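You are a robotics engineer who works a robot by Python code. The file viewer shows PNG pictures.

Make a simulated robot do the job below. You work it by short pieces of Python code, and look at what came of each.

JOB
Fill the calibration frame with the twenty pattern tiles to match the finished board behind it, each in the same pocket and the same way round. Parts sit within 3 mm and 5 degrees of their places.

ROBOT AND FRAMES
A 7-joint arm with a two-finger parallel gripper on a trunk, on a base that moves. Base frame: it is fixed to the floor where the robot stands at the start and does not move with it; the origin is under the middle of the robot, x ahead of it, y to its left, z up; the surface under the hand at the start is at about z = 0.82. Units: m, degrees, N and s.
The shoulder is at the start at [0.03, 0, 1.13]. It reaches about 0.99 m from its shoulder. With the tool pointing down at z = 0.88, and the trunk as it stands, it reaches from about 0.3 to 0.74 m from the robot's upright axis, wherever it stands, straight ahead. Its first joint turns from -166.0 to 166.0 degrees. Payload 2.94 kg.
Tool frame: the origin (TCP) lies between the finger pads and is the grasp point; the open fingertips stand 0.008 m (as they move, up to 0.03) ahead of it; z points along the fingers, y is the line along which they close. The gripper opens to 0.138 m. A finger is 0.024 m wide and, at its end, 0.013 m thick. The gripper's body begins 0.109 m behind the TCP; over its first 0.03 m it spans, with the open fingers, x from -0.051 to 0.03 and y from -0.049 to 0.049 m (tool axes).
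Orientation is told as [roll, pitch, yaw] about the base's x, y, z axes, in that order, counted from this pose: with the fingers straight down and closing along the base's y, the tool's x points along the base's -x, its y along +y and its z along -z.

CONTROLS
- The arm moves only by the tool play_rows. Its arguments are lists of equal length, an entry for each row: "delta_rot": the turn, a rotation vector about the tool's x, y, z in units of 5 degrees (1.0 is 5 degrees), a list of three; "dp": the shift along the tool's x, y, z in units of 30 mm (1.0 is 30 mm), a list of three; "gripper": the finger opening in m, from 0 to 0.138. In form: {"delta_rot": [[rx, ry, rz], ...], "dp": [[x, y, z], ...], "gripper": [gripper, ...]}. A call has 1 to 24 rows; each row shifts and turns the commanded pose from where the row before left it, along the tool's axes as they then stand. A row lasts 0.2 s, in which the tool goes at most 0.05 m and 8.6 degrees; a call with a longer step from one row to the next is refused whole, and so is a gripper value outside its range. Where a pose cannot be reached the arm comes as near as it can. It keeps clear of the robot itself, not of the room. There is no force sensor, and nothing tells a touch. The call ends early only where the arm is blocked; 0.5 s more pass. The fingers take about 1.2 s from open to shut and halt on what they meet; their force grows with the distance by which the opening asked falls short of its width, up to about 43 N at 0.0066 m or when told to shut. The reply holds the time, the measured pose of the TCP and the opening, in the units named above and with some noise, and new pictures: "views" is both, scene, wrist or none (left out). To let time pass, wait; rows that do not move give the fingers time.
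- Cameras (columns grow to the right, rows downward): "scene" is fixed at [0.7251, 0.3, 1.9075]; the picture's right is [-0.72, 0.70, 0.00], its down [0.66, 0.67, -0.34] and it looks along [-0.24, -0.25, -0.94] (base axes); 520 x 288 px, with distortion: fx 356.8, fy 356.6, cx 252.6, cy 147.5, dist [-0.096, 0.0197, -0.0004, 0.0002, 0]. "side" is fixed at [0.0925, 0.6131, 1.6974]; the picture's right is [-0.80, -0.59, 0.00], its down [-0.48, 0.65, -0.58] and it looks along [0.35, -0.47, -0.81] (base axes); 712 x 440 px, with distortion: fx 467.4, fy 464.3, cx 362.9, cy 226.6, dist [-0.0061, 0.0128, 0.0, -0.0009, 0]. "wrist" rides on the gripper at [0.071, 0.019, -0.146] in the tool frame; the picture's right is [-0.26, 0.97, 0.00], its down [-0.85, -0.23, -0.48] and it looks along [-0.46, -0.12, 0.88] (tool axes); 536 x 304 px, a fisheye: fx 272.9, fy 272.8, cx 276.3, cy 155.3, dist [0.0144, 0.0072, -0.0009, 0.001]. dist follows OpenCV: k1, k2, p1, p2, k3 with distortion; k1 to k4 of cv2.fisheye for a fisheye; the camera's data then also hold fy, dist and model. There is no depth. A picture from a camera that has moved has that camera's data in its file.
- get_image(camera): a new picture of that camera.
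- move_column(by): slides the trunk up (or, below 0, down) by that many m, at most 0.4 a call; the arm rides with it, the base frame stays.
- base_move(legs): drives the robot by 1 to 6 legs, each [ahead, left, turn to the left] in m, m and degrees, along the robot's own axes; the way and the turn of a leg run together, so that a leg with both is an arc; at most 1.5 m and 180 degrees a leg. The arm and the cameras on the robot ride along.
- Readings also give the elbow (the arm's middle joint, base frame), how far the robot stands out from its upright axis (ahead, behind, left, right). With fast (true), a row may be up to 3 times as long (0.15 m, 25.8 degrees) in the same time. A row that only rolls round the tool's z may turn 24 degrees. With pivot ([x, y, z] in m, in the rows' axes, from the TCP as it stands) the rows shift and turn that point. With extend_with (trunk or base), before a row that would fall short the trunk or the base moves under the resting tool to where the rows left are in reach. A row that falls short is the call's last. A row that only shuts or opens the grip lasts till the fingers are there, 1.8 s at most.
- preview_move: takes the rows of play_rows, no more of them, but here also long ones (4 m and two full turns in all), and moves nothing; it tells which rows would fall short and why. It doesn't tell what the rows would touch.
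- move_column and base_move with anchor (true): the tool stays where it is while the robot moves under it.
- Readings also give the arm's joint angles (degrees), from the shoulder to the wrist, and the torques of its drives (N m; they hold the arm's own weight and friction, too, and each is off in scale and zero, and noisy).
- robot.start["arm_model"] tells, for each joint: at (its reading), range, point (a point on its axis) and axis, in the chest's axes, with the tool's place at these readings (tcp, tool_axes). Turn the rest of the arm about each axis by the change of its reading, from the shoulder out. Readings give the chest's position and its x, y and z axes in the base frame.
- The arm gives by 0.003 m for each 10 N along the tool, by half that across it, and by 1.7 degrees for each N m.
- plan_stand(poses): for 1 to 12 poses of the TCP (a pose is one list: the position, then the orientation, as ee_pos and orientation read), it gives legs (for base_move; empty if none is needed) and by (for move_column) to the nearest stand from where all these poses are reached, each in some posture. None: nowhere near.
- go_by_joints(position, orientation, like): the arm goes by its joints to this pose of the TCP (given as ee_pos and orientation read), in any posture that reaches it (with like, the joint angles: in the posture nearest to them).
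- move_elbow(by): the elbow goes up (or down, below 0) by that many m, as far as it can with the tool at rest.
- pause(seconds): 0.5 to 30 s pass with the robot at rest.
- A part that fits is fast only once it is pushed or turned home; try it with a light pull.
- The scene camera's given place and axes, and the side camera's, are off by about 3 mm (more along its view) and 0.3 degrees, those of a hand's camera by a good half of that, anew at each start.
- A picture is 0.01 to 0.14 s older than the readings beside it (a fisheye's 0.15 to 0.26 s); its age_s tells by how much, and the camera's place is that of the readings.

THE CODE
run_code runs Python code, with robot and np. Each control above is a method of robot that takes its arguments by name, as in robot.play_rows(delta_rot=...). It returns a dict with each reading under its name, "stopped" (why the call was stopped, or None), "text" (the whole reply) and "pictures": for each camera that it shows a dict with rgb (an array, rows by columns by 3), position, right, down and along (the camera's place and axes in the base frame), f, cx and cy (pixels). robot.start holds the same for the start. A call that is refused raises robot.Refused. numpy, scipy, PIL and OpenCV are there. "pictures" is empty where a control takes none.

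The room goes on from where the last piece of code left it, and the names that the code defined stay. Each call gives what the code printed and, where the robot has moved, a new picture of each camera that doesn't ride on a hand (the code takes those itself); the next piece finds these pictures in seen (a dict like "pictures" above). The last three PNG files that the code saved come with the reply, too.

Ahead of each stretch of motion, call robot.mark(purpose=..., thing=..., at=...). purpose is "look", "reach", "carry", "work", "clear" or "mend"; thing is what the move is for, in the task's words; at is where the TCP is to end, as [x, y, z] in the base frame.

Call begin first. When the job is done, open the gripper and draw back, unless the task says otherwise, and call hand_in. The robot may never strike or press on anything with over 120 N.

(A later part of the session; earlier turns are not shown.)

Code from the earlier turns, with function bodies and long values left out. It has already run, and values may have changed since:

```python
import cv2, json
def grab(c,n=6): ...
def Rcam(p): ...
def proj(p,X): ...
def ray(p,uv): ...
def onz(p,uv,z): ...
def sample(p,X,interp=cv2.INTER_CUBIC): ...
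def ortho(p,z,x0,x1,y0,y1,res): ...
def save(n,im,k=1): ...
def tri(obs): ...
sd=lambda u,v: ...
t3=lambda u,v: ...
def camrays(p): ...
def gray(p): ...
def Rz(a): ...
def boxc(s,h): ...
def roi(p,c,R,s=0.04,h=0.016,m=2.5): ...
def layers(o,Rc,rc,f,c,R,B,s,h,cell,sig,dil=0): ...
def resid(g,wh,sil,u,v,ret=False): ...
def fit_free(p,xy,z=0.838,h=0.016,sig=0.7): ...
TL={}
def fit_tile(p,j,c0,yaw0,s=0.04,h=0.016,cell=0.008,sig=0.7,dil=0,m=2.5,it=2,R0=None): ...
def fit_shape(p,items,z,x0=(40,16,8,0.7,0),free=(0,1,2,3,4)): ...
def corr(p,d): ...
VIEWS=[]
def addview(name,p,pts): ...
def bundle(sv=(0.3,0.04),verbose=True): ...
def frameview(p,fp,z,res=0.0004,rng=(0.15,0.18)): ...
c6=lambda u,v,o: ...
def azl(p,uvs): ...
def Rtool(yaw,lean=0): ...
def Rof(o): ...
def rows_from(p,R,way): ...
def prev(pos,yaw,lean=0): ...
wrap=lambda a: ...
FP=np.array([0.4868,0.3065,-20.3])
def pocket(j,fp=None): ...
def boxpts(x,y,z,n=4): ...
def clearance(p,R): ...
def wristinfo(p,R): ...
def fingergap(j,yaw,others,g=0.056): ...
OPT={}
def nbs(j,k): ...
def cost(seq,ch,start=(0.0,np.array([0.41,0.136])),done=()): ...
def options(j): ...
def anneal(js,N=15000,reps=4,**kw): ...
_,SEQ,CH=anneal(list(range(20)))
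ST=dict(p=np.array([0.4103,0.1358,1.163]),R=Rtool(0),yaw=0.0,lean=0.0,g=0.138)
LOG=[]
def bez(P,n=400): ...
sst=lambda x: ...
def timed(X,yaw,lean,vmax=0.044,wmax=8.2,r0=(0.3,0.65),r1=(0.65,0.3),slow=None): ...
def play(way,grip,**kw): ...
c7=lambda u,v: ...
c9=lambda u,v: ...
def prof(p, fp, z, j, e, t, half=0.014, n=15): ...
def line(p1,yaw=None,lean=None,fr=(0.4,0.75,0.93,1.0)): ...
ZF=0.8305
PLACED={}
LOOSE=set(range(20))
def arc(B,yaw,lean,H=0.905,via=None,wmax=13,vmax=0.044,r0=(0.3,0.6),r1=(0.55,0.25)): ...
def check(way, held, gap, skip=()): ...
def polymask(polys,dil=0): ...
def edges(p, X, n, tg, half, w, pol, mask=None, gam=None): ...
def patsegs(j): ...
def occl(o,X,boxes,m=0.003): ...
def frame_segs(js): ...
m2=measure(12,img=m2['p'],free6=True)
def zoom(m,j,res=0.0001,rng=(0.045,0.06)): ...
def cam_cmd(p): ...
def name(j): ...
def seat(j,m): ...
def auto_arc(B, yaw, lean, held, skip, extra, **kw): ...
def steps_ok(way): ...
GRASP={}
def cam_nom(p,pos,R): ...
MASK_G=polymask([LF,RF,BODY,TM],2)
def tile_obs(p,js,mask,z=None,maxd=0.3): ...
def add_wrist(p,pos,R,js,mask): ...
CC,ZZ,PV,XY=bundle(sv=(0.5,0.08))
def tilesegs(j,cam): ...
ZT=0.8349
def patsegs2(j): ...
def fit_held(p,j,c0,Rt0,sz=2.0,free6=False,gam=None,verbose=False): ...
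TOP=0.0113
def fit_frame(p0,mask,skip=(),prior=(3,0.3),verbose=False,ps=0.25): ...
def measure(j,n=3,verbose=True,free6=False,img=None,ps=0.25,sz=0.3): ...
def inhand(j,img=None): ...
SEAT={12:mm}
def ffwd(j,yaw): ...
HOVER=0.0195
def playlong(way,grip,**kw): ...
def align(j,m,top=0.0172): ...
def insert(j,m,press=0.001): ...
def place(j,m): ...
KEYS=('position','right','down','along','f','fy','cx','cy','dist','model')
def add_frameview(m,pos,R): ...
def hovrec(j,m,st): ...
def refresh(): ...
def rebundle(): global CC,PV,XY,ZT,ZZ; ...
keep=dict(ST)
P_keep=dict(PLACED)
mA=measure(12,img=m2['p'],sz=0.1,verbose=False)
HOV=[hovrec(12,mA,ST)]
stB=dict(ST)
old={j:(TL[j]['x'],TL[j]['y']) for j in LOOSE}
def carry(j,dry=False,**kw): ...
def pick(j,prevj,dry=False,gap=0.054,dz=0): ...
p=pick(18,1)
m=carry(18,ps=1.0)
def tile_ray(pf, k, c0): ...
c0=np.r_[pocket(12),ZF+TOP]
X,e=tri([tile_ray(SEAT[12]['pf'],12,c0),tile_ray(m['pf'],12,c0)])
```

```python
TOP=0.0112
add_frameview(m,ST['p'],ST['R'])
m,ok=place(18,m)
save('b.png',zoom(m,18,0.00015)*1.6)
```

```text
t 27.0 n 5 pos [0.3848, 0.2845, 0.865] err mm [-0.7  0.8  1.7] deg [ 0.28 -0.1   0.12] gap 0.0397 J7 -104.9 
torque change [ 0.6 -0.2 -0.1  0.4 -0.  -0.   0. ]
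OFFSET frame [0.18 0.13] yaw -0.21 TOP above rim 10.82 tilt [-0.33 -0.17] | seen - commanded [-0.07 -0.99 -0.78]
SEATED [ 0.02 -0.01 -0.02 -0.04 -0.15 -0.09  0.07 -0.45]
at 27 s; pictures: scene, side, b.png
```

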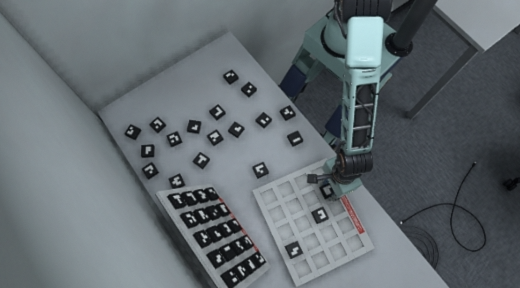

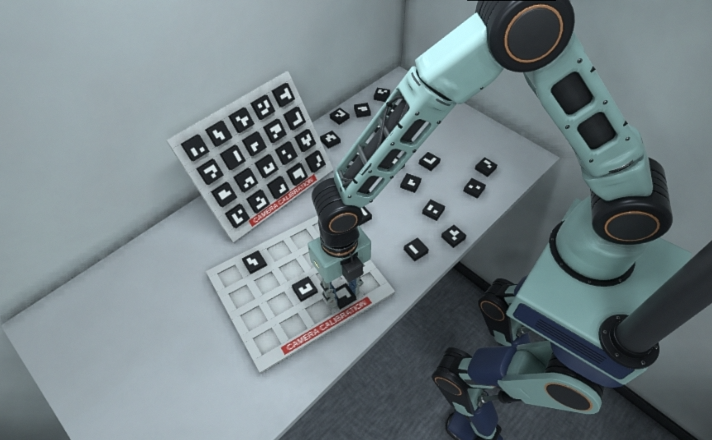

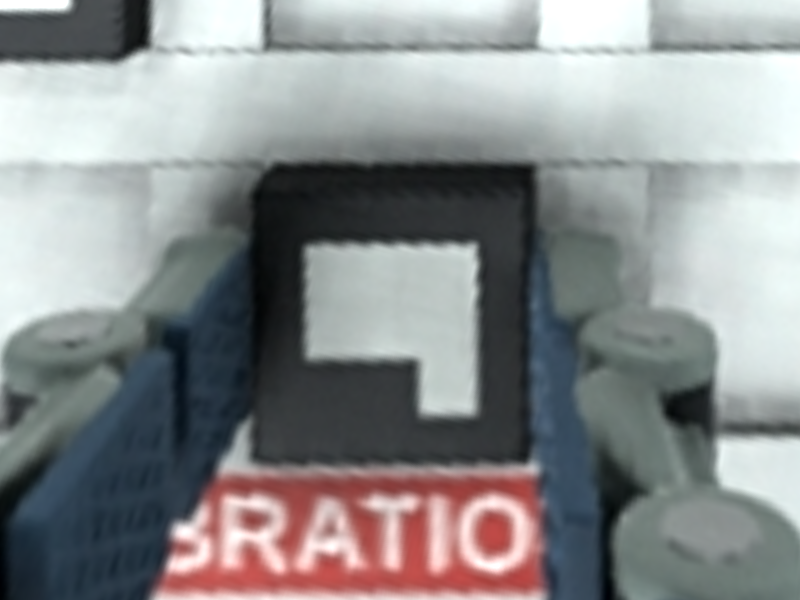

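```python
def seat(j,m):
    o=m['pf']['position']; d=m['c']-o; c=o+d*(ZF+TOP-o[2])/d[2]
    PLACED[j]=dict(off=c[:2]-pocket(j),dy=m['dy'])
for j in(12,1,18): seat(j,SEAT[j])
def tile_obs(p,js,mask,z=None,maxd=0.3):
    out={}; z=ZT if z is None else z
    for j in js:
        c=np.r_[TL[j]['x'],TL[j]['y'],z]
        if np.hypot(*(c-p['position'])[:2])>maxd or (Rcam(p)@(c-p['position']))[2]<0.05: continue
        uv=proj(p,c+boxc(0.034,0.001)@Rz(TL[j]['yaw']).T)
        if not((uv>1).all() and (uv<[534,302]).all()): continue
        p.pop('mask',None); ii=roi(p,c,Rz(TL[j]['yaw']),m=3)
        if mask[ii].mean()<0.9: continue
        p['mask']=mask
        q,e,_=fit_tile(p,j,c,TL[j]['yaw'],s=0.0394,h=0.015,cell=0.0081,sig=0.62)
        if e<14 and np.hypot(*(q[:2]-c[:2]*1e3))<4: out[j]=q
        else: print('poor fit',j,round(e,1),(q[:2]-c[:2]*1e3).round(1))
    p.pop('mask',None); return out
def ffwd(j,yaw):
    def row(j,yaw):
        d=(pocket(j)-FP[:2])/0.1; R=Rz(yaw)[:2,:2]
        return np.c_[np.eye(2),R,[-d[1],d[0]],d],np.r_[1,d,np.cos(np.radians(yaw)),np.sin(np.radians(yaw))]
    A=np.vstack([row(h['j'],h['yaw'])[0] for h in HOV]); b=np.concatenate([h['ff'][:2] for h in HOV])
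    s=np.linalg.solve(A.T@A/0.4**2+np.diag(1/np.array([3,3,1,1,0.4,0.4])**2),A.T@b/0.4**2)
    Z=np.array([row(h['j'],h['yaw'])[1] for h in HOV]); sz_=np.linalg.solve(Z.T@Z/0.3**2+np.diag(1/np.array([3,.3,.3,.2,.2])**2),Z.T@np.array([h['ff'][2] for h in HOV])/0.3**2)
    a,z=row(j,yaw); return np.r_[a@s,z@sz_]/1e3,float(np.mean([h['dyaw'] for h in HOV]))
LAST=18
def cycle(j,**kw):
    global LAST,m
    print('=====',name(j)); pg=pick(j,LAST,**kw); LAST=j
    m=carry(j); ph=m['p']; tl=m['D']['tl']
    print('placed tiles seen:',{k:v[0].round(1).tolist() for k,v in tl.items() if v[1]>=4})
    m,ok=place(j,m)
    save('a.png',np.hstack([cv2.resize(m['p']['rgb']*1.3,(1058,600),interpolation=cv2.INTER_CUBIC),zoom(m,j,0.00015)[:600,100:700]*1.6]))
    assert ok
cycle(6)
```

```text
===== pattern tile for row 2, column 2
plan {'n': 9, 'board': 212, 'wall': 367, 'tiles': np.float64(26.2), 'wmin': np.float64(0.315), 'wmax': np.float64(0.455), 'j7': 144, 'bend': 0} turn/row [0.4 0. ]
t 30.8 n 13 pos [0.3306, 0.0926, 0.8582] err mm [ 0.2 -1.3  2. ] deg [0.   0.   0.19] gap 0.0397 J7 -126.6 
held x [-0.72 -0.1   0.01  0.02  0.06 -0.09 -0.1  -0.26] n 14 / 14 rms px 0.07
tile in tool mm [-0.65  0.32 21.22] top z 835.0 vs map [-0.7 -0.1] in cam [ -0.76 -15.58 183.52]
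plan {'n': 18, 'board': 100, 'wall': 267, 'tiles': np.float64(18.4), 'wmin': np.float64(0.315), 'wmax': np.float64(0.615), 'j7': 144, 'bend': 0} turn/row [12.5  0. ] ff [-0.76 -1.54 -1.52]
t 35.1 n 21 pos [0.5341, 0.3527, 0.8732] err mm [-0.1  0.4  0.5] deg [0.16 0.15 0.02] gap 0.0397 J7 44.0 
frame x [-3.11 -1.63  0.66 -0.03 -0.33 -0.09 -0.41 -0.24 -0.28 -0.26 -0.01  0.12] n,rms [(11, 0.08), (44, 0.1), (34, 0.08), (25, 0.11), (34, 0.05)]
held x [-0.06 -0.    0.01 -0.02  0.02 -0.03 -0.09  0.73] n 14 / 14 rms px 0.06
OFFSET frame [-1.53  0.08] yaw 0.04 TOP above rim 19.63 tilt [-0.21 -0.24] | seen - commanded [-2.16 -0.94 -1.39]
placed tiles seen: {12: [0.0, -0.0, -0.0], 1: [-0.1, 0.0, -0.0], 18: [-0.0, -0.2, 0.2]}
t 36.0 n 4 pos [0.5348, 0.3527, 0.8707] err mm [-0.8  1.   0.4] deg [0.16 0.15 0.06] gap 0.0397 J7 43.9 
OFFSET frame [ 0.46 -0.33] yaw 0.02 TOP above rim 17.20 tilt [0.14 0.13] | seen - commanded [-1.85 -1.41 -1.39]
t 37.1 n 5 pos [0.5353, 0.3539, 0.8664] err mm [0.1 1.7 3.1] deg [-0.15  0.16 -0.04] gap 0.0397 J7 44.0 
torque change [ 0.1  1.9  0.2 -0.   0.  -0.6 -0.1]
OFFSET frame [-0.11 -0.18] yaw -0.04 TOP above rim 12.38 tilt [0.1  0.16] | seen - commanded [-2.01 -1.54  0.78]
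NOT SEATED [-0.04 -0.02 -0.   -0.02  0.   -0.04 -0.08 -0.05]
Traceback (most recent call last):
  File "code30", line 37, in <module>
    cycle(6)
    ~~~~~^^^
  File "code30", line 36, in cycle
    assert ok
           ^^
AssertionError
at 37 s; pictures: scene, side, a.png
```

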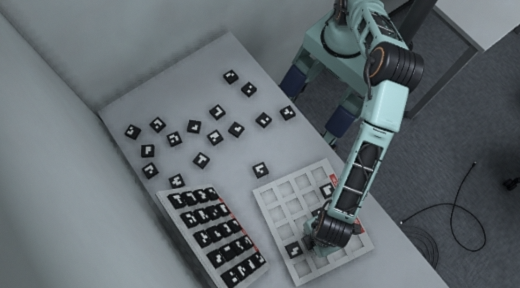

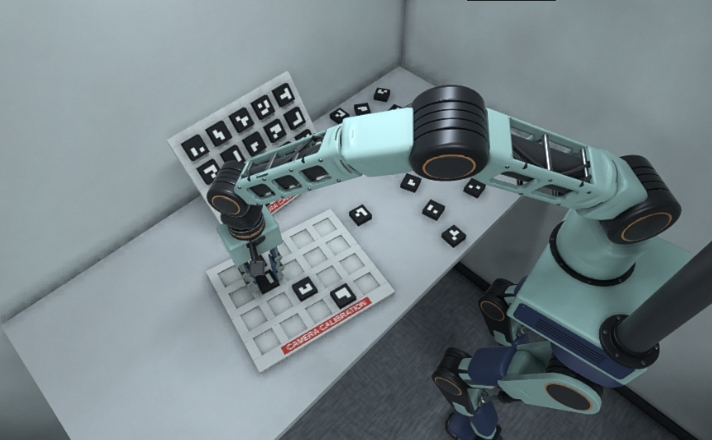

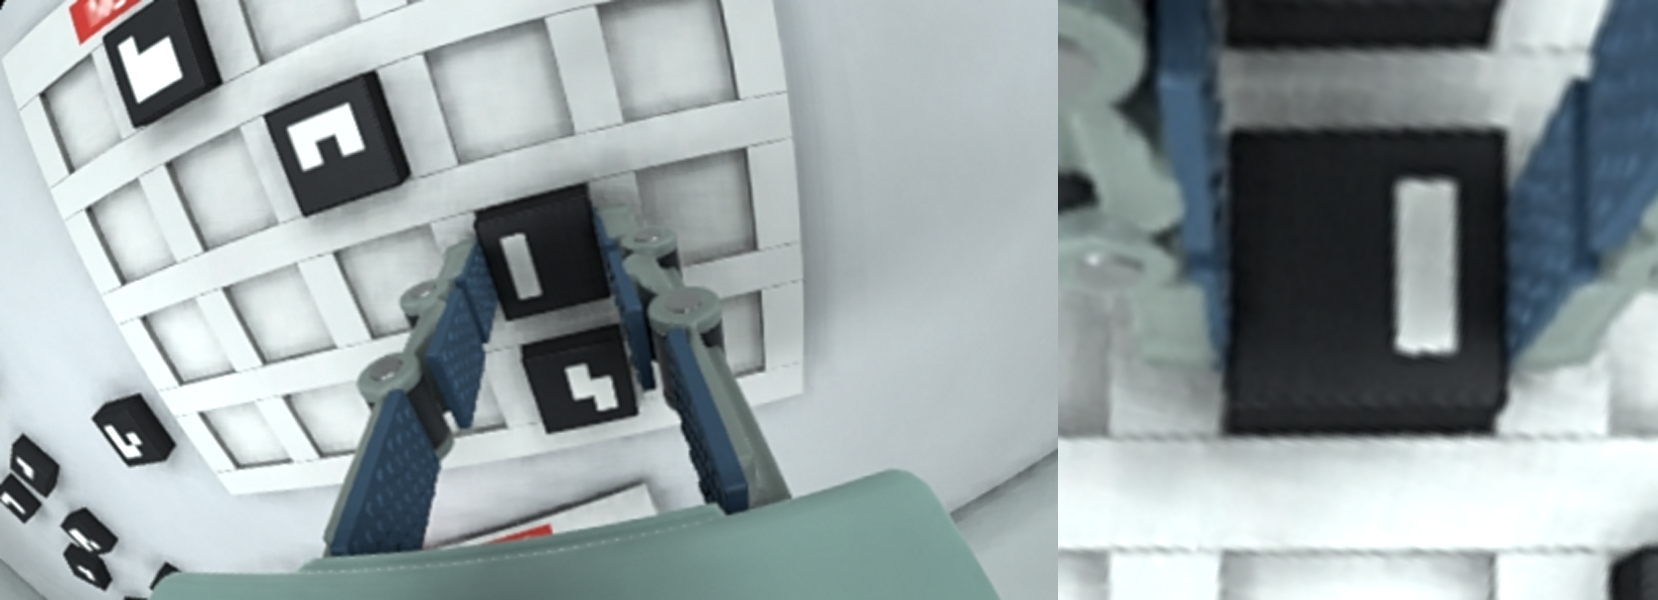

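```python
for j_ in(12,1,18,6):
    G=GRASP[j_]; p=G['p']; c0=G['c']; R_=Rcam(p).T@G['Rc']
    c,R,x=fit_held(p,j_,c0,R_,sz=3); mm=SEAT.get(j_,m)
    c2,R2,x2=fit_held(mm['pf'],j_,mm['c'],mm['R'],sz=3); c3,R3,x3=fit_held(mm['pf'],j_,mm['c'],mm['R'],sz=3,free6=True)
    print(j_,'size-based dz at grasp %.2f, at seat %.2f'%(x[2],x2[2]),'top by size %.2f'%((c2[2]-ZF)*1e3),'top by prior %.2f'%(mm['top']*1e3),'tilt',x3[3:5].round(1))
print(list(tile_obs(cam_nom(GRASP[6]['p'],GRASP[6]['pos'],GRASP[6]['R']),LOOSE,MASK_G)))
save('a.png',GRASP[6]['p']['rgb']*1.3,2)
```

```text
12 size-based dz at grasp 1.14, at seat 0.71 top by size 11.95 top by prior 11.24 tilt [-1.1 -0.4]
1 size-based dz at grasp -0.90, at seat -0.65 top by size 11.14 top by prior 11.80 tilt [-0.7 -0.4]
18 size-based dz at grasp 0.21, at seat -0.37 top by size 10.46 top by prior 10.82 tilt [-0.  -0.5]
6 size-based dz at grasp 0.23, at seat -0.02 top by size 12.36 top by prior 12.38 tilt [-0.5  0.1]
[2]
at 37 s; pictures: a.png
```

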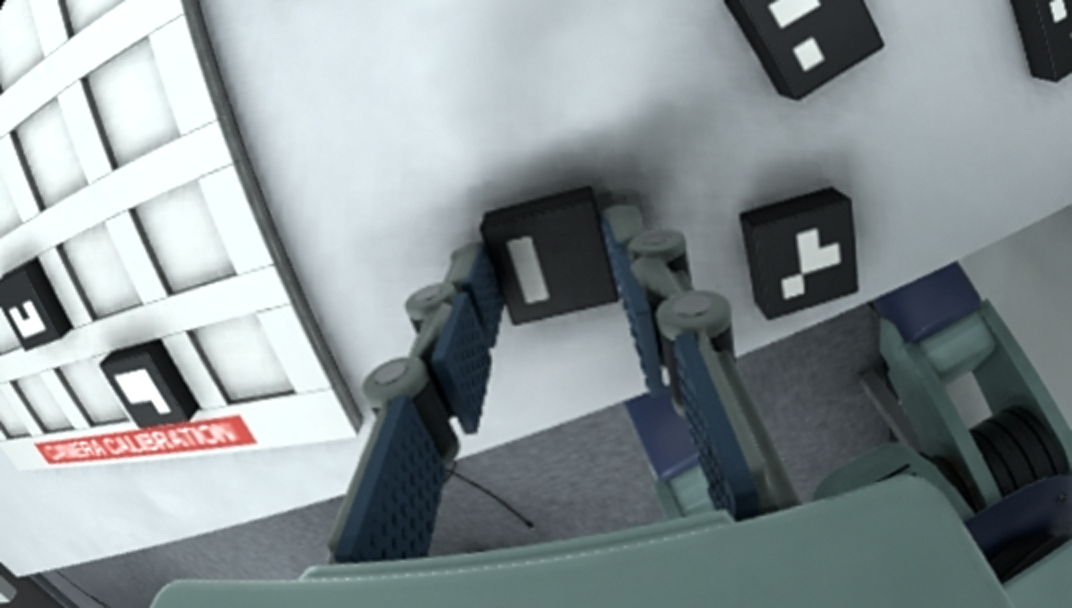

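```python
seat(6,m); SEAT[6]=m
def place(j,m):
    for _ in range(2):
        if np.abs(m['off']).max()>0.0014 or abs(m['dy'])>0.8: m=align(j,m)
    m=insert(j,m); ok=m['top']<0.0129 and np.abs(m['off']).max()<0.0012 and np.abs(m['xh'][:3]).max()<0.6
    print('SEATED' if ok else 'NOT SEATED',m['xh'].round(2))
    if ok: seat(j,m); SEAT[j]=m
    return m,ok
print([(j,OPT[j][CH[j]]['lean']) for j in SEQ])
way=pick(10,6,dry=True)
W_=[(p,Rtool(y,l)) for p,y,l in way]; dr,dp=rows_from(ST['p'],ST['R'],W_)
print(robot.preview_move(delta_rot=dr,dp=dp,gripper=[0.054]*len(dr))['text'])
for w in way: print(w[0].round(3),round(w[1],1),round(w[2],1),np.round(np.array(clearance(w[0],Rtool(w[1],w[2])))*1e3))
```

```text
[(12, 0), (1, 0), (18, 0), (6, 0), (10, 5), (9, 0), (7, 0), (8, 0), (15, 0), (13, 0), (3, 0), (5, 8), (14, 5), (0, 0), (11, 10), (17, 0), (19, 0), (2, -8), (4, 0), (16, 0)]
plan {'n': 18, 'board': 33, 'wall': 21, 'tiles': np.float64(23.5), 'wmin': np.float64(0.521), 'wmax': np.float64(0.693), 'j7': 69, 'bend': 0.12} turn/row [5.  0.4]
every row is in reach
[0.535 0.35  0.876] -20.1 0.0 [100. 266.]
[0.533 0.329 0.888] -17.8 0.2 [102. 267.]
[0.531 0.288 0.895] -13.2 0.5 [100. 267.]
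[0.531 0.246 0.898] -8.5 0.8 [100. 266.]
[0.534 0.204 0.9  ] -3.8 1.2 [ 92. 256.]
[0.538 0.162 0.901] 1.1 1.5 [ 80. 242.]
[0.544 0.121 0.902] 6.0 1.9 [ 67. 227.]
[0.553 0.08  0.902] 10.9 2.2 [ 52. 211.]
[0.565 0.039 0.902] 15.9 2.6 [ 36. 192.]
[ 0.578 -0.001  0.902] 20.9 3.0 [ 34. 171.]
[ 0.594 -0.039  0.901] 25.9 3.3 [ 36. 149.]
[ 0.612 -0.077  0.9  ] 30.9 3.7 [ 47. 125.]
[ 0.633 -0.114  0.898] 35.8 4.0 [ 74. 100.]
[ 0.655 -0.15   0.895] 40.7 4.4 [99. 73.]
[ 0.679 -0.184  0.889] 45.5 4.7 [124.  45.]
[ 0.696 -0.205  0.878] 48.5 4.9 [144.  26.]
[ 0.7   -0.21   0.863] 49.3 5.0 [149.  21.]
[ 0.7   -0.211  0.856] 49.4 5.0 [149.  21.]
at 37 s; pictures: scene, side
```

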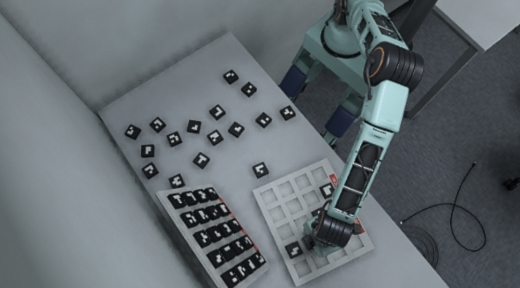

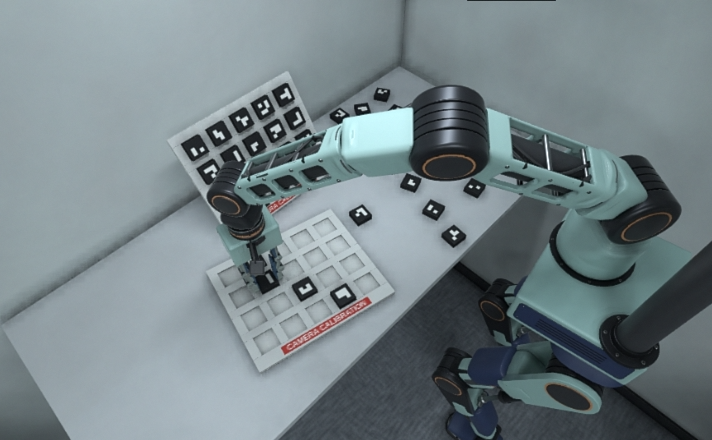

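```python
def arc(B,yaw,lean,H=0.905,via=None,wmax=13,vmax=0.046,r0=(0.27,0.6),r1=(0.55,0.25)):
    A=ST['p']; B=np.array(B,float); t=np.linspace(0,1,800)
    u=np.clip((t-0.045)/(1-0.045-0.03),0,1); f=10*u**3-15*u**4+6*u**5
    z=H+(A[2]-H)*(1-t)**5+(B[2]-H)*t**5
    M=(A[:2]+B[:2])/2 if via is None else np.array(via)
    xy=((1-f)**2)[:,None]*A[:2]+(2*f*(1-f))[:,None]*M+(f**2)[:,None]*B[:2]
    return timed(np.c_[xy,z],ST['yaw']+(yaw-ST['yaw'])*f,ST['lean']+(lean-ST['lean'])*f,vmax=vmax,wmax=wmax,r0=r0,r1=r1)
def auto_arc(B,yaw,lean,held,skip,extra,**kw):
    A=ST['p'][:2]; M=(A+np.array(B)[:2])/2; gap=0.04 if held else 0.05
    for sh in(0,0.04,0.08,0.12,0.16,0.2):
        for wm,vm in((13,.046),(15,.049),(18,.052),(21,.056)):
            way=arc(B,yaw,lean,via=M-sh*np.array([0.94,0.34]),wmax=wm,vmax=vm,**kw)
            if len(way)+extra<=24: break
        c=check(way,held,gap,skip); ce=min(clearance(np.array(B),Rtool(yaw,lean))[0],clearance(ST['p'],ST['R'])[0])*1e3
        if c['board']>=min(30,ce-3): break
    c['bend']=sh; c['first']=((way[0][0]-ST['p'])*1e3).round(1).tolist(); return way,c
def playlong(way,grip,**kw):
    assert len(way)<=24
    P_=np.array([ST['p']]+[w[0] for w in way])
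    if steps_ok(way)[0]>8.55 or np.linalg.norm(np.diff(P_,axis=0),axis=1).max()>0.0497: kw['fast']=True
    return play(way,grip,**kw)
cycle(10)
```

```text
===== pattern tile for row 3, column 1
plan {'n': 17, 'board': 33, 'wall': 21, 'tiles': np.float64(24.9), 'wmin': np.float64(0.521), 'wmax': np.float64(0.694), 'j7': 69, 'bend': 0.12, 'first': [-0.0, -0.1, 12.3]} turn/row [5.4 0.4]
t 42.7 n 21 pos [0.7001, -0.2094, 0.857] err mm [-0.1  1.2  0.9] deg [-0.15  0.13 -0.15] gap 0.0397 J7 -70.3 
poor fit 4 15.7 [ 0.1 -0.2]
wrist [ 0.56  0.44 -0.94  0.11 -0.2   0.19] z [834.32 832.27]
neighbours [3, 11] view [ 0.3  -0.11  0.28  0.   -0.02 -0.12]
held x [ 0.29  0.03  0.03  0.1  -0.1  -0.28  0.03  0.57] n 16 / 16 rms px 0.06
tile in tool mm [-0.88 -0.2  21.9 ] top z 834.3 vs map [0.3 0. ] in cam [ -0.97 -15.2  183.99]
plan {'n': 19, 'board': 36, 'wall': 21, 'tiles': np.float64(18.3), 'wmin': np.float64(0.487), 'wmax': np.float64(0.694), 'j7': 153, 'bend': 0.16, 'first': [-0.0, 0.0, 12.3]} turn/row [10.9  0.9] ff [-0.08 -0.65 -0.99]
t 47.2 n 22 pos [0.5015, 0.4284, 0.8746] err mm [ 0.4 -0.2  1.9] deg [-0.06  0.13  0.23] gap 0.0397 J7 136.9 
frame x [ 0.01  0.31  1.52  0.19 -0.16  0.31 -0.3  -0.25 -0.3  -0.29 -0.01  0.03] n,rms [(13, 0.09), (9, 0.14), (10, 0.09), (12, 0.12), (20, 0.1)]
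held x [ 0.09  0.2   0.02 -0.07  0.02 -0.09  0.01  0.47] n 16 / 16 rms px 0.05
OFFSET frame [-0.13 -0.88] yaw 0.23 TOP above rim 19.71 tilt [0.22 0.33] | seen - commanded [-0.5  -1.44 -0.78]
placed tiles seen: {12: [-0.0, -0.0, 0.1], 1: [0.0, -0.0, -0.3]}
t 48.3 n 5 pos [0.5024, 0.4295, 0.8644] err mm [0.9 0.2 1.2] deg [-0.09  0.03 -0.03] gap 0.0397 J7 137.5 
torque change [-0.4 -0.1  0.7 -0.3  0.4 -0.2 -0. ]
OFFSET frame [ 0.3  -0.01] yaw -0.19 TOP above rim 13.28 tilt [0.1  0.21] | seen - commanded [-0.21 -1.55  2.3 ]
NOT SEATED [ 0.09  0.19  0.02 -0.09  0.03 -0.02  0.02  0.16]
Traceback (most recent call last):
  File "code33", line 23, in <module>
    cycle(10)
    ~~~~~^^^^
  File "code30", line 36, in cycle
    assert ok
           ^^
AssertionError
at 48 s; pictures: scene, side, a.png
```

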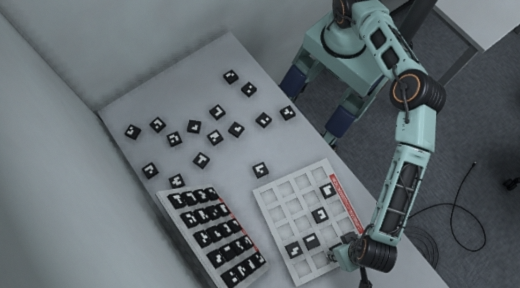

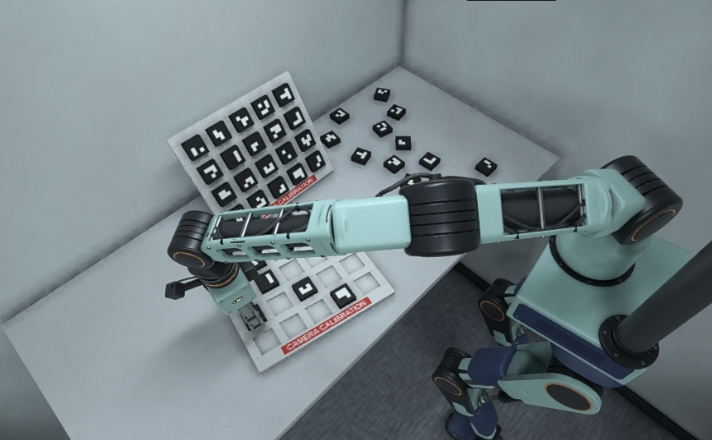

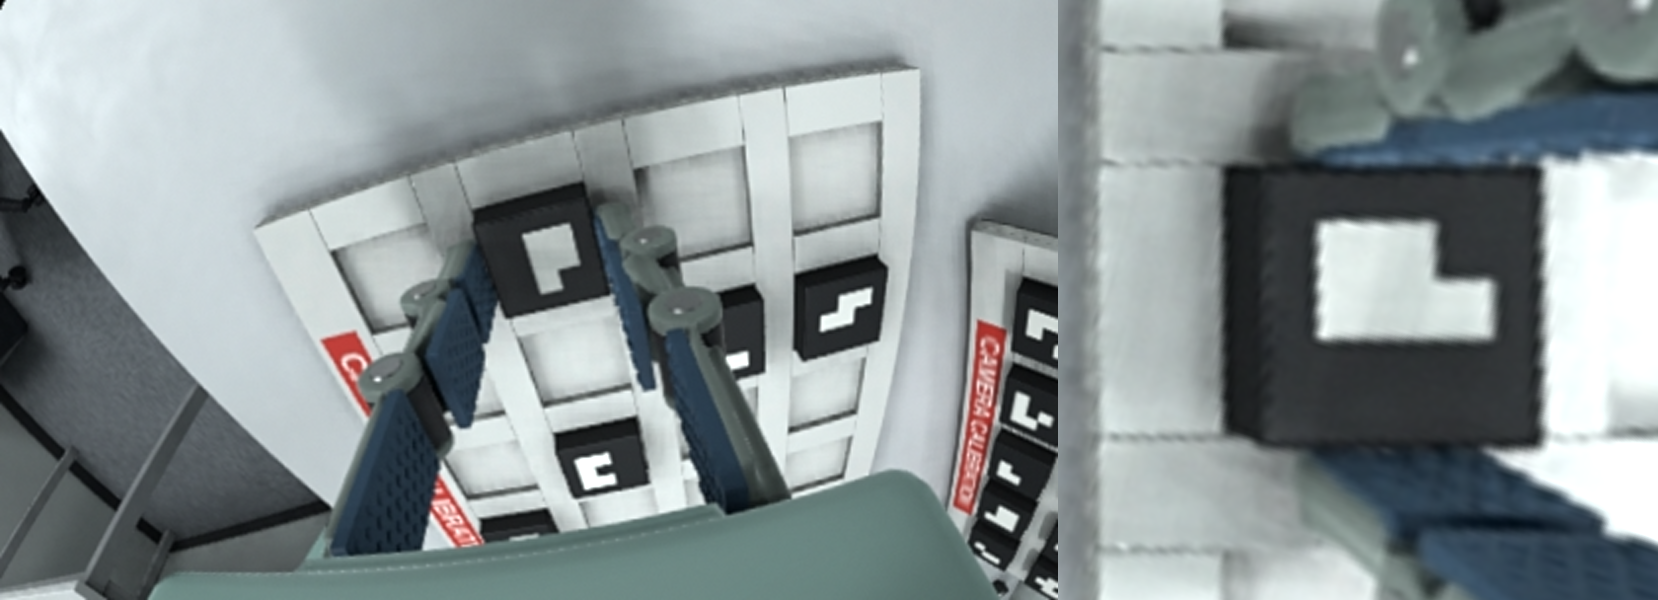

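```python
print(ST['r']['text'])
r=robot.pause(seconds=0.5); print(r['ee_pos'],((np.array(r['ee_pos'])-ST['p'])*1e3).round(1),r['joint torques'])
m_old=m; m=measure(10,sz=0.1); mm=measure(10,sz=3,img=m['p'],free6=True)
print(np.abs(m['p']['rgb']/m['p']['rgb'].mean()-m_old['p']['rgb']/m_old['p']['rgb'].mean()).max())
save('a.png',m['p']['rgb'][60:190,190:380]*1.6,8)
```

```text
clock: 48.3
ee_pos: [0.5024, 0.4295, 0.8644]
orientation: [0.0, -5.1, -110.3]
finger_gap: 0.0397
joint angles: [-60.2, 67.5, -39.2, 55.7, 35.3, 71.7, 137.5]
joint torques: [0.17, -22.53, -3.66, -5.82, 0.36, -0.14, -0.08]
elbow: [0.2187, 0.2864, 1.2418]
joints allow a turn about the tool's z of: [40.0, -340.0]
trunk travel left (down, up): [-0.35, 0.104]
robot x, y, heading: [0.0026, 0.0011, -0.2]
stands out: [0.572, 0.283, 0.528, 0.283]
chest position: [-0.0003, 0.0, 1.1291]
chest axes: [[1.0, -0.0001, 0.0001], [0.0001, 1.0, 0.0002], [-0.0001, -0.0002, 1.0]]
[0.5022, 0.4296, 0.8645] [0.7 0.3 1.3] [0.0, -22.31, -3.39, -6.34, 0.44, -0.1, -0.06]
frame x [ 0.18  0.65  1.1   0.17 -0.07  0.06 -0.26 -0.23 -0.29 -0.29  0.01  0.06] n,rms [(15, 0.09), (9, 0.13), (10, 0.07), (12, 0.08), (20, 0.07)]
held x [ 0.08  0.17  0.01 -0.08  0.03  0.09  0.03 -1.11] n 16 / 16 rms px 0.07
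OFFSET frame [-0.05 -0.04] yaw -0.08 TOP above rim 10.71 tilt [0.17 0.37] | seen - commanded [-0.55 -1.46 -0.27]
frame x [ 0.18  0.65  1.1   0.17 -0.07  0.06 -0.26 -0.23 -0.29 -0.29  0.01  0.06] n,rms [(15, 0.09), (9, 0.13), (10, 0.07), (12, 0.08), (20, 0.07)]
held x [-0.16 -0.23 -0.89 -0.79  0.3   0.07  0.06 -0.79] n 16 / 16 rms px 0.07
OFFSET frame [-0.15 -0.6 ] yaw -0.09 TOP above rim 9.81 tilt [0.43 1.08] | seen - commanded [-0.84 -1.95 -1.17]
1.5376947
at 49 s; pictures: scene, side, a.png
```

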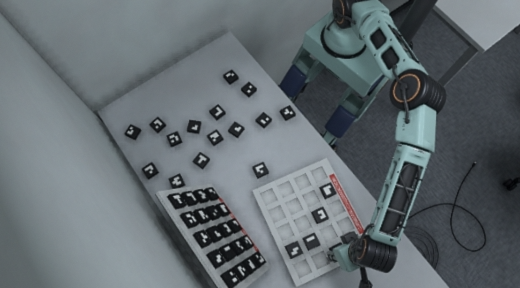

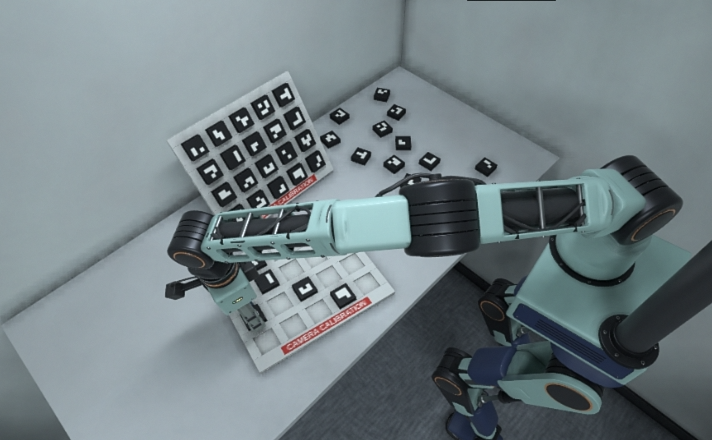

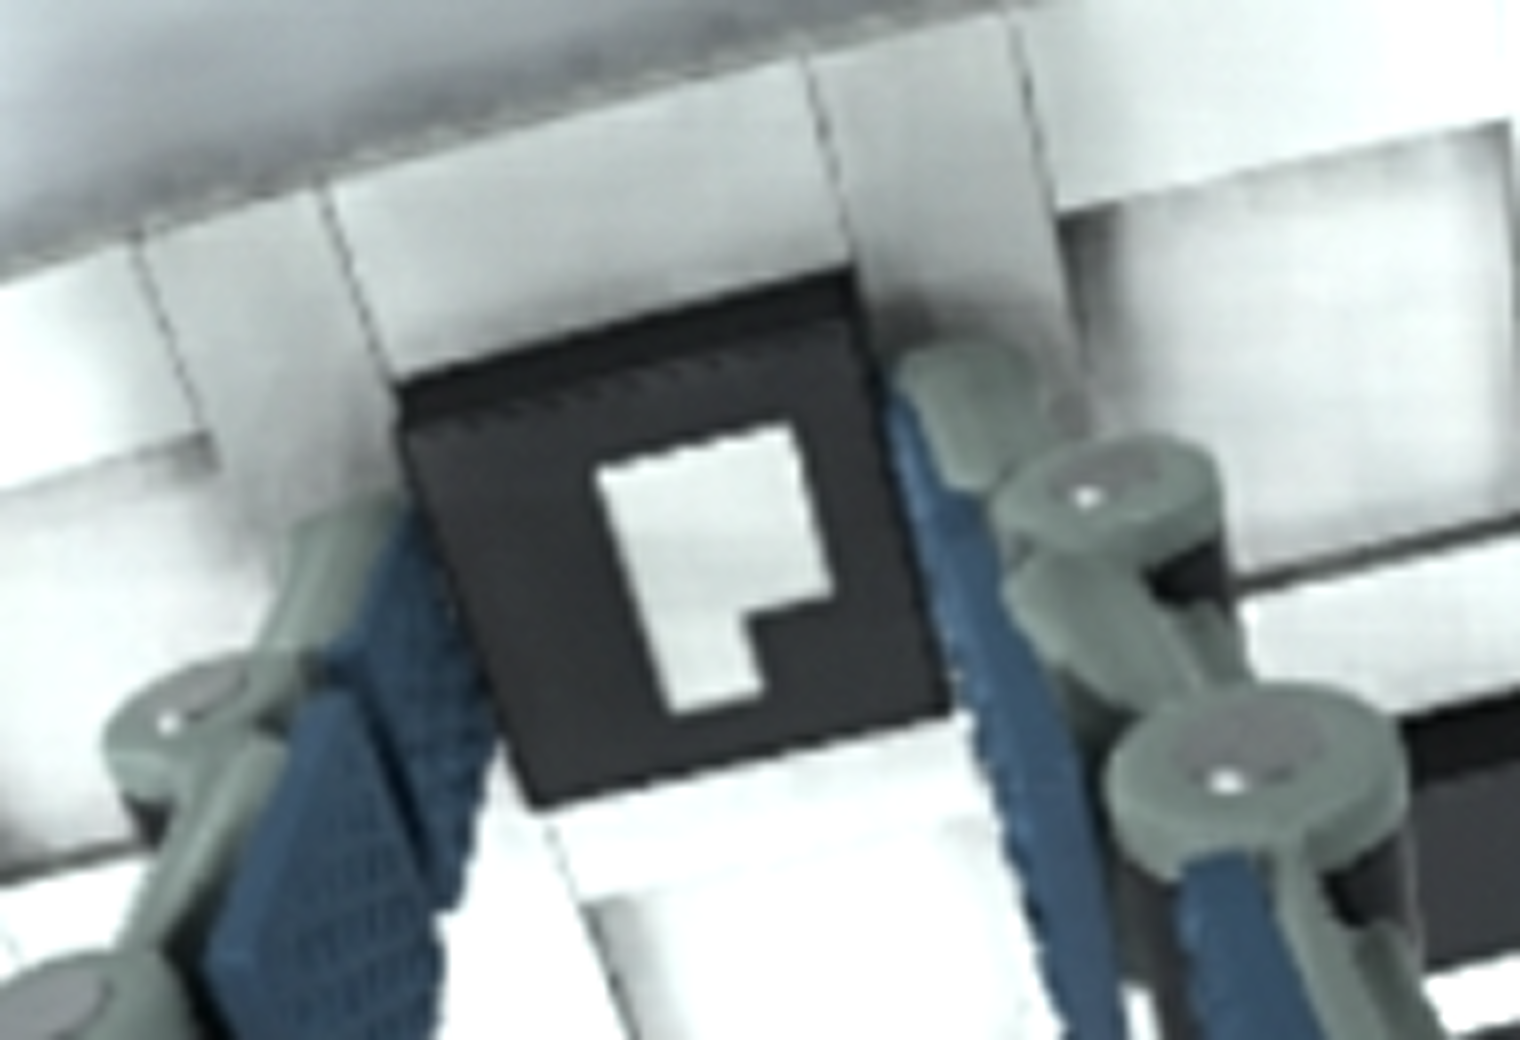

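```python
seat(10,m); SEAT[10]=m
def align(j,m,top=0.0172):
    tgt=ST['p']+np.r_[-m['off'],min(0,top-m['top'])]
    r=play(line(tgt,ST['yaw']-m['dy'],fr=(1,1,1,1)),0.036,views='none'); return measure(j,sz=0.1,verbose=False)
def insert(j,m,press=0.001):
    d=np.r_[-m['off'],0]; p0_=ST['p'].copy(); y=ST['yaw']-(m['dy'] if abs(m['dy'])>0.15 else 0); D=m['top']-TOP+press
    h1=max(0.0005,m['top']-0.0175)
    way=[(p0_+d+[0,0,-h],y,ST['lean']) for h in(h1,h1+0.003,D,D,D,D)]
    t0=np.array(ST['r']['joint torques']); r=play(way,0.036,views='none'); print('torque change',(np.array(r['joint torques'])-t0).round(1))
    return measure(j,sz=0.1,verbose=False)
def place(j,m):
    for _ in range(2):
        if np.abs(m['off']).max()>0.0014 or abs(m['dy'])>0.8: m=align(j,m)
    m=insert(j,m); ok=m['top']<0.0124 and np.abs(m['off']).max()<0.0012 and np.abs(m['xh'][:3]).max()<0.6
    print('SEATED' if ok else 'NOT SEATED',m['xh'].round(2))
    if ok: seat(j,m); SEAT[j]=m
    return m,ok
cycle(9); cycle(7)
```

```text
===== pattern tile for row 2, column 5
plan {'n': 17, 'board': 115, 'wall': 224, 'tiles': np.float64(22.8), 'wmin': np.float64(0.432), 'wmax': np.float64(0.659), 'j7': 154, 'bend': 0, 'first': [-0.0, -0.1, 12.0]} turn/row [1.3 0.4]
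t 54.0 n 21 pos [0.4494, -0.1518, 0.858] err mm [1.7 1.1 1.8] deg [ 0.01  0.2  -0.13] gap 0.0397 J7 43.6 
wrist [ 0.67  0.29 -1.18  0.11 -0.18  0.19] z [834.36 832.14]
neighbours [3, 13, 15, 17] view [ 0.14  0.02 -0.3   0.02  0.06  0.09]
held x [ 0.08 -0.05  0.04 -0.21  0.03 -0.17 -0.06 -0.03] n 18 / 18 rms px 0.08
tile in tool mm [-0.05  0.08 21.8 ] top z 834.4 vs map [ 0.1 -0.1] in cam [ -0.94 -15.78 183.72]
plan {'n': 12, 'board': 117, 'wall': 224, 'tiles': np.float64(26.0), 'wmin': np.float64(0.431), 'wmax': np.float64(0.484), 'j7': 74, 'bend': 0, 'first': [0.0, 0.0, 11.5]} turn/row [9.2 0. ] ff [-1.39 -1.31 -1.27]
t 57.3 n 15 pos [0.4748, 0.1887, 0.874] err mm [-0.3 -0.2  0.9] deg [-0.15  0.16  0.1 ] gap 0.0397 J7 27.9 
frame x [-2.63  0.23  0.84  0.05 -0.11  0.07 -0.39 -0.22 -0.27 -0.22 -0.01  0.06] n,rms [(13, 0.05), (25, 0.06), (21, 0.11), (20, 0.09), (28, 0.05)]
held x [-0.03  0.    0.02 -0.06 -0.1   0.05 -0.05 -0.04] n 18 / 18 rms px 0.07
OFFSET frame [ 1.02 -0.68] yaw 0.10 TOP above rim 20.22 tilt [-0.37  0.12] | seen - commanded [-0.68 -2.31 -0.55]
placed tiles seen: {12: [0.0, 0.1, -0.1], 1: [-0.0, 0.1, 0.2], 6: [-0.0, 0.1, 0.2]}
t 58.6 n 6 pos [0.475, 0.1906, 0.8658] err mm [0.6 0.7 2.8] deg [-0.19  0.07  0.1 ] gap 0.0397 J7 27.9 
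torque change [ 0.6  1.8  0.2  0.6  0.1  0.  -0.1]
OFFSET frame [-0.55  0.1 ] yaw 0.08 TOP above rim 11.44 tilt [-0.34  0.31] | seen - commanded [-1.16 -2.02  0.7 ]
SEATED [-0.01 -0.    0.02 -0.07 -0.15  0.02 -0.05 -0.96]
===== pattern tile for row 2, column 3
plan {'n': 10, 'board': 122, 'wall': 293, 'tiles': np.float64(27.4), 'wmin': np.float64(0.421), 'wmax': np.float64(0.484), 'j7': 43, 'bend': 0, 'first': [-0.0, -0.0, 11.6]} turn/row [5.2 0. ]
t 62.1 n 14 pos [0.445, -0.063, 0.8573] err mm [-0.8  0.4  1.1] deg [0.1  0.02 0.  ] gap 0.0397 J7 -32.0 
held x [ 0.71  0.29  0.02  0.01 -0.14  0.15 -0.07 -0.02] n 14 / 14 rms px 0.08
tile in tool mm [-0.75  0.16 21.81] top z 834.4 vs map [0.7 0.3] in cam [ -0.69 -15.2  184.05]
plan {'n': 12, 'board': 103, 'wall': 280, 'tiles': np.float64(4.0), 'wmin': np.float64(0.421), 'wmax': np.float64(0.569), 'j7': 52, 'bend': 0, 'first': [0.0, 0.0, 12.3]} turn/row [3.9 0. ] ff [-0.89 -1.69 -0.96]
t 65.2 n 15 pos [0.5143, 0.2983, 0.8748] err mm [0.2 0.1 2. ] deg [-0.22 -0.02  0.24] gap 0.0397 J7 39.6 
frame x [-1.52  0.06 -0.06  0.04 -0.03  0.26 -0.4  -0.23 -0.22 -0.3  -0.03  0.24] n,rms [(10, 0.05), (29, 0.07), (26, 0.1), (18, 0.12), (43, 0.08)]
held x [-0.03 -0.01  0.01 -0.04 -0.06 -0.02 -0.06 -0.06] n 12 / 14 rms px 0.08
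OFFSET frame [0.   0.37] yaw 0.14 TOP above rim 20.61 tilt [-0.16  0.21] | seen - commanded [-0.76 -1.34  0.15]
placed tiles seen: {12: [0.0, 0.0, -0.0], 18: [-0.0, -0.1, -0.1], 10: [-0.2, 0.3, -0.1], 9: [-0.1, -0.1, 0.2]}
t 66.5 n 6 pos [0.514, 0.2977, 0.8652] err mm [ 0.  -0.2  2.8] deg [-0.13 -0.06  0.24] gap 0.0397 J7 39.4 
torque change [ 0.1  1.9  0.3  0.9  0.1 -0.1  0. ]
OFFSET frame [-0.63 -0.51] yaw 0.20 TOP above rim 11.62 tilt [-0.24  0.19] | seen - commanded [-1.53 -1.6   1.57]
SEATED [-0.01 -0.01  0.01 -0.05 -0.07  0.01 -0.04 -1.07]
at 67 s; pictures: scene, side, a.png
```

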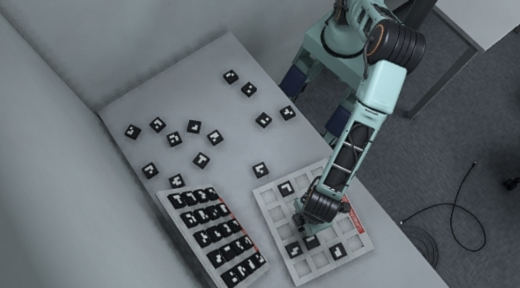

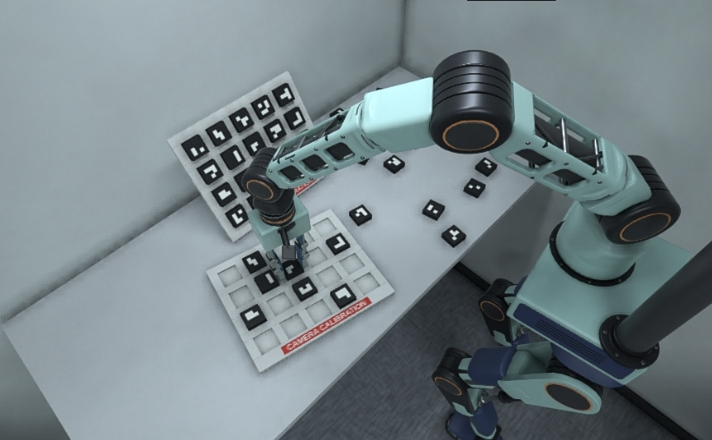

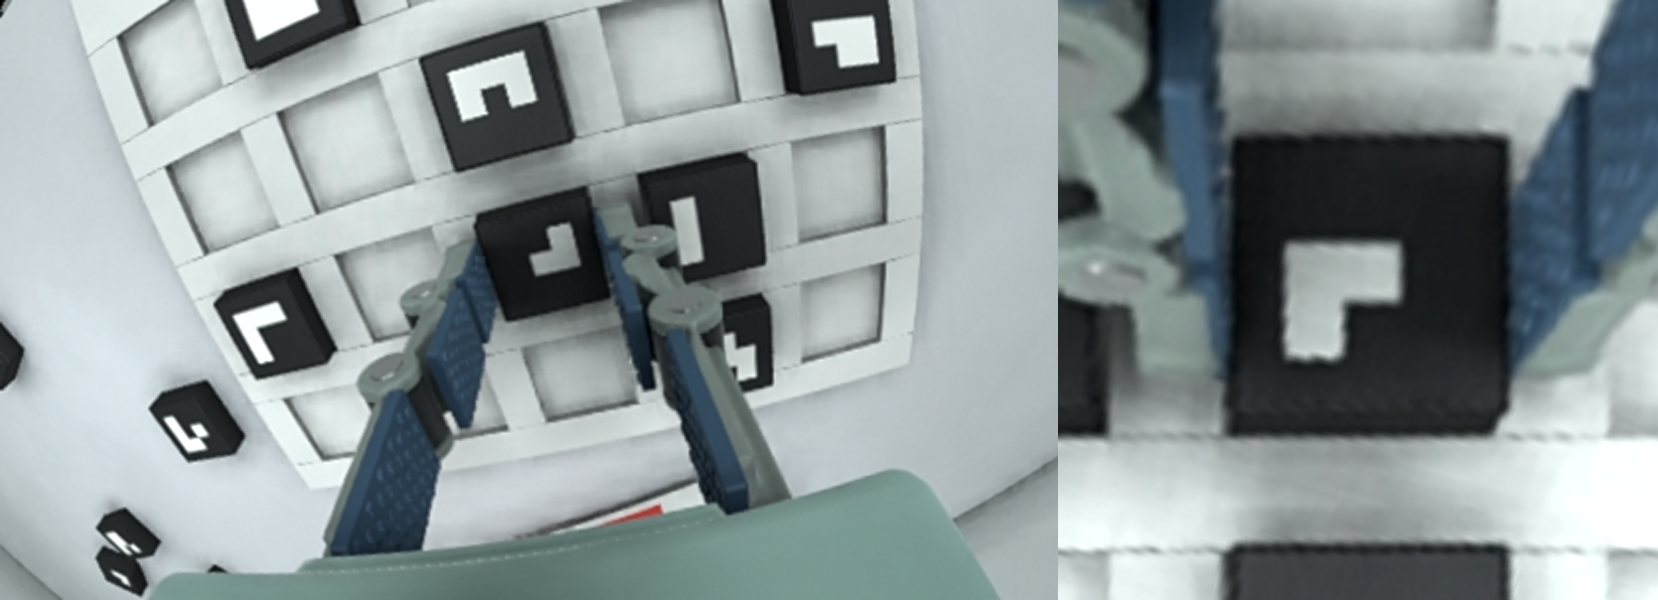

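```python
def check(way,held,gap,skip=()):
    pts=[(ST['p'],ST['yaw'],ST['lean'])]+list(way); mb=mw=mt=1; wd=[];j7=[]
    def FF(gap): return np.vstack([boxpts((-.012,.012),(s*gap/2,s*(gap/2+.013)),(.0295,.0295),3) for s in(1,-1)]+([boxpts((-.02,.02),(-.02,.02),(.038,.038),5)] if held else []))
    ob=[(np.r_[TL[k]['x'],TL[k]['y'],ZT],TL[k]['yaw']) for k in LOOSE if k not in skip]+[(np.r_[pocket(k)+[0.0008,0.0017],ZT+0.008],FP[2]) for k in PLACED if k not in skip]
    for i,(a,b) in enumerate(zip(pts[:-1],pts[1:])):
        F=FF(0.04 if held else 0.045 if i<2 else 0.054)
        for s in(0.25,0.5,0.75,1):
            p=a[0]+(b[0]-a[0])*s; y=a[1]+(b[1]-a[1])*s; R=Rtool(y,a[2]+(b[2]-a[2])*s)
            c=clearance(p,R); mb=min(mb,c[0]); mw=min(mw,c[1]); w=wristinfo(p,R); wd.append(w[0]); j7.append(w[1]-y)
            X=p+F@R.T
            for c_,yy in ob:
                q=(X-c_)@Rz(yy); e=np.c_[np.abs(q[:,:2])-0.01985,q[:,2]]; mt=min(mt,np.linalg.norm(np.maximum(e,0),axis=1).min())
    return dict(n=len(way),board=round(mb*1e3),wall=round(mw*1e3),tiles=round(float(mt)*1e3,1),wmin=round(float(min(wd)),3),wmax=round(float(max(wd)),3),j7=round(max(np.abs(j7))))
def pick(j,prevj,dry=False,gap=0.054,dz=0):
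    o=OPT[j][CH[j]]; yp=o['yp']+wrap(TL[j]['yaw']-o['yp']+45)%90-45
    R=Rtool(yp,o['lean']); B=np.r_[TL[j]['x'],TL[j]['y'],0.8265+dz+0.00006*abs(o['lean'])]-R[:,2]*0.0295
    way,c=auto_arc(B,yp,o['lean'],False,(j,prevj),4,r1=(0.7,0.4,0.17)); print('plan',c,'turn/row',np.round(steps_ok(way),1))
    assert c['tiles']>0.8 and c['board']>12 and c['wall']>12 and c['j7']<163,c
    if dry: return way
    st=(ST['p'].copy(),ST['yaw'],ST['lean']); n=len(way)
    rows=[st]+way+[way[-1]]*3; g=[0.0445]*4+[gap]*(n-3)+[gap,0.036,0.036]
    robot.mark(purpose='reach',thing=name(j),at=B.tolist())
    r=playlong(rows,g,views='none')
    assert not r['stopped'],r['text']
    assert 0.0385<r['finger_gap']<0.041,r['finger_gap']
    p=grab('wrist',3); LOOSE.discard(j)
    ob=add_wrist(p,ST['p'],ST['R'],LOOSE,MASK_G)
    for k,q in ob.items():
        if np.hypot(q[0]/1e3-p['position'][0],q[1]/1e3-p['position'][1])<0.2: TL[k]['yaw']+=0.7*wrap(q[2]-TL[k]['yaw'])
    if len(ob)>=2: rebundle(); print('neighbours',list(ob),'view',PV[-1].round(2))
    return inhand(j,p)
def insert(j,m,press=0.0007):
    d=np.r_[-m['off'],0]+Rz(FP[2])[:,0]*0.0002; p0_=ST['p'].copy(); y=ST['yaw']-(m['dy'] if abs(m['dy'])>0.15 else 0); D=m['top']-TOP+press
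    h1=max(0.0005,m['top']-0.018)
    way=[(p0_+d+[0,0,-h],y,ST['lean']) for h in(h1,h1+0.0035,D,D,D,D)]
    t0=np.array(ST['r']['joint torques']); r=play(way,0.036,views='none'); print('torque change',(np.array(r['joint torques'])-t0).round(1))
    return measure(j,sz=0.1,verbose=False)
cycle(8); cycle(15)
```

```text
===== pattern tile for row 2, column 4
plan {'n': 13, 'board': 82, 'wall': 234, 'tiles': 3.1, 'wmin': 0.486, 'wmax': 0.569, 'j7': 52, 'bend': 0, 'first': [-0.0, -0.0, 11.6]} turn/row [1.2 0. ]
t 71.3 n 17 pos [0.514, -0.0911, 0.8564] err mm [ 0.  -0.5  0.4] deg [-0.02 -0.1   0.32] gap 0.0397 J7 -15.4 
held x [ 0.21  0.22  0.04 -0.06 -0.26 -0.08 -0.04  0.23] n 20 / 20 rms px 0.09
tile in tool mm [-0.17  0.25 21.6 ] top z 834.4 vs map [0.2 0.2] in cam [ -0.74 -15.61 183.58]
plan {'n': 12, 'board': 86, 'wall': 234, 'tiles': 14.9, 'wmin': 0.48, 'wmax': 0.525, 'j7': 42, 'bend': 0, 'first': [-0.0, 0.0, 11.3]} turn/row [9.9 0. ] ff [-0.76 -1.89 -0.81]
t 74.5 n 15 pos [0.4962, 0.243, 0.873] err mm [ 1.4 -0.7  0.6] deg [0.26 0.12 0.03] gap 0.0397 J7 -42.4 
frame x [-1.45 -2.78 -0.88  0.17 -0.24 -0.01 -0.31 -0.28 -0.31 -0.2  -0.02  0.06] n,rms [(19, 0.07), (15, 0.14), (7, 0.04), (25, 0.08), (53, 0.07)]
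held x [-0.01 -0.01  0.03  0.15 -0.05  0.07 -0.04  0.29] n 20 / 20 rms px 0.08
OFFSET frame [ 0.07 -0.32] yaw 0.07 TOP above rim 20.01 tilt [-0.08 -0.66] | seen - commanded [-0.81 -2.22 -0.3 ]
placed tiles seen: {1: [0.2, -0.0, 0.0], 18: [-0.1, -0.1, 0.3], 6: [0.1, -0.0, 0.1], 9: [-0.1, 0.0, 0.3], 7: [-0.0, -0.1, 0.0]}
t 75.8 n 6 pos [0.4941, 0.2449, 0.8662] err mm [-1.   1.   3.3] deg [ 0.06 -0.13 -0.07] gap 0.0397 J7 -41.9 
torque change [-0.1 -0.3 -0.1  0.4 -0.1 -0.3  0. ]
OFFSET frame [0.4  0.52] yaw -0.02 TOP above rim 10.77 tilt [-0.33 -0.34] | seen - commanded [-0.44 -1.8  -0.03]
SEATED [-0.01 -0.    0.04  0.16 -0.07 -0.03 -0.05  0.29]
===== pattern tile for row 4, column 1
plan {'n': 16, 'board': 31, 'wall': 91, 'tiles': 20.0, 'wmin': 0.512, 'wmax': 0.645, 'j7': 117, 'bend': 0, 'first': [0.0, -0.0, 11.5]} turn/row [1.9 0. ]
t 81.2 n 20 pos [0.6228, -0.258, 0.8584] err mm [2.4 0.4 2.4] deg [-0.01  0.1   0.13] gap 0.0397 J7 -114.1 
held x [-0.1   0.46  0.04  0.18  0.01 -0.31 -0.05  0.  ] n 17 / 20 rms px 0.14
tile in tool mm [-0.46  0.07 21.6 ] top z 834.4 vs map [-0.1  0.5] in cam [ -0.84 -15.33 183.74]
plan {'n': 20, 'board': 37, 'wall': 91, 'tiles': 14.5, 'wmin': 0.513, 'wmax': 0.645, 'j7': 117, 'bend': 0, 'first': [-0.0, 0.0, 12.1]} turn/row [7. 0.] ff [-0.91 -1.33 -1.05]
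t 85.9 n 23 pos [0.4456, 0.448, 0.8744] err mm [-0.3  1.1  1.8] deg [ 0.22  0.02 -0.1 ] gap 0.0397 J7 57.2 
frame x [-1.83 -0.51  0.11 -0.18 -0.24 -0.09 -0.35 -0.23 -0.24 -0.22 -0.    0.07] n,rms [(7, 0.06), (11, 0.07), (9, 0.16), (9, 0.11), (38, 0.07)]
held x [-0.05  0.02  0.03 -0.05 -0.13 -0.01 -0.05 -0.  ] n 17 / 20 rms px 0.14
OFFSET frame [-0.77  0.84] yaw -0.09 TOP above rim 20.01 tilt [-0.31 -0.2 ] | seen - commanded [-1.34 -0.27 -0.54]
placed tiles seen: {12: [-0.1, -0.0, -0.2], 18: [0.0, -0.2, 0.1], 6: [-0.0, -0.0, 0.0], 10: [-0.2, 0.2, -0.2]}
t 87.2 n 6 pos [0.4458, 0.4475, 0.8657] err mm [-0.7  1.7  2.6] deg [ 0.19 -0.07 -0.1 ] gap 0.0397 J7 57.1 
torque change [-0.2  1.9  0.1  0.9 -0.  -0.   0.1]
OFFSET frame [ 0.24 -0.09] yaw -0.03 TOP above rim 11.74 tilt [-0.31 -0.05] | seen - commanded [-1.33 -0.37  0.71]
SEATED [-0.05  0.02  0.04 -0.06 -0.14  0.06 -0.05  0.14]
at 87 s; pictures: scene, side, a.png
```

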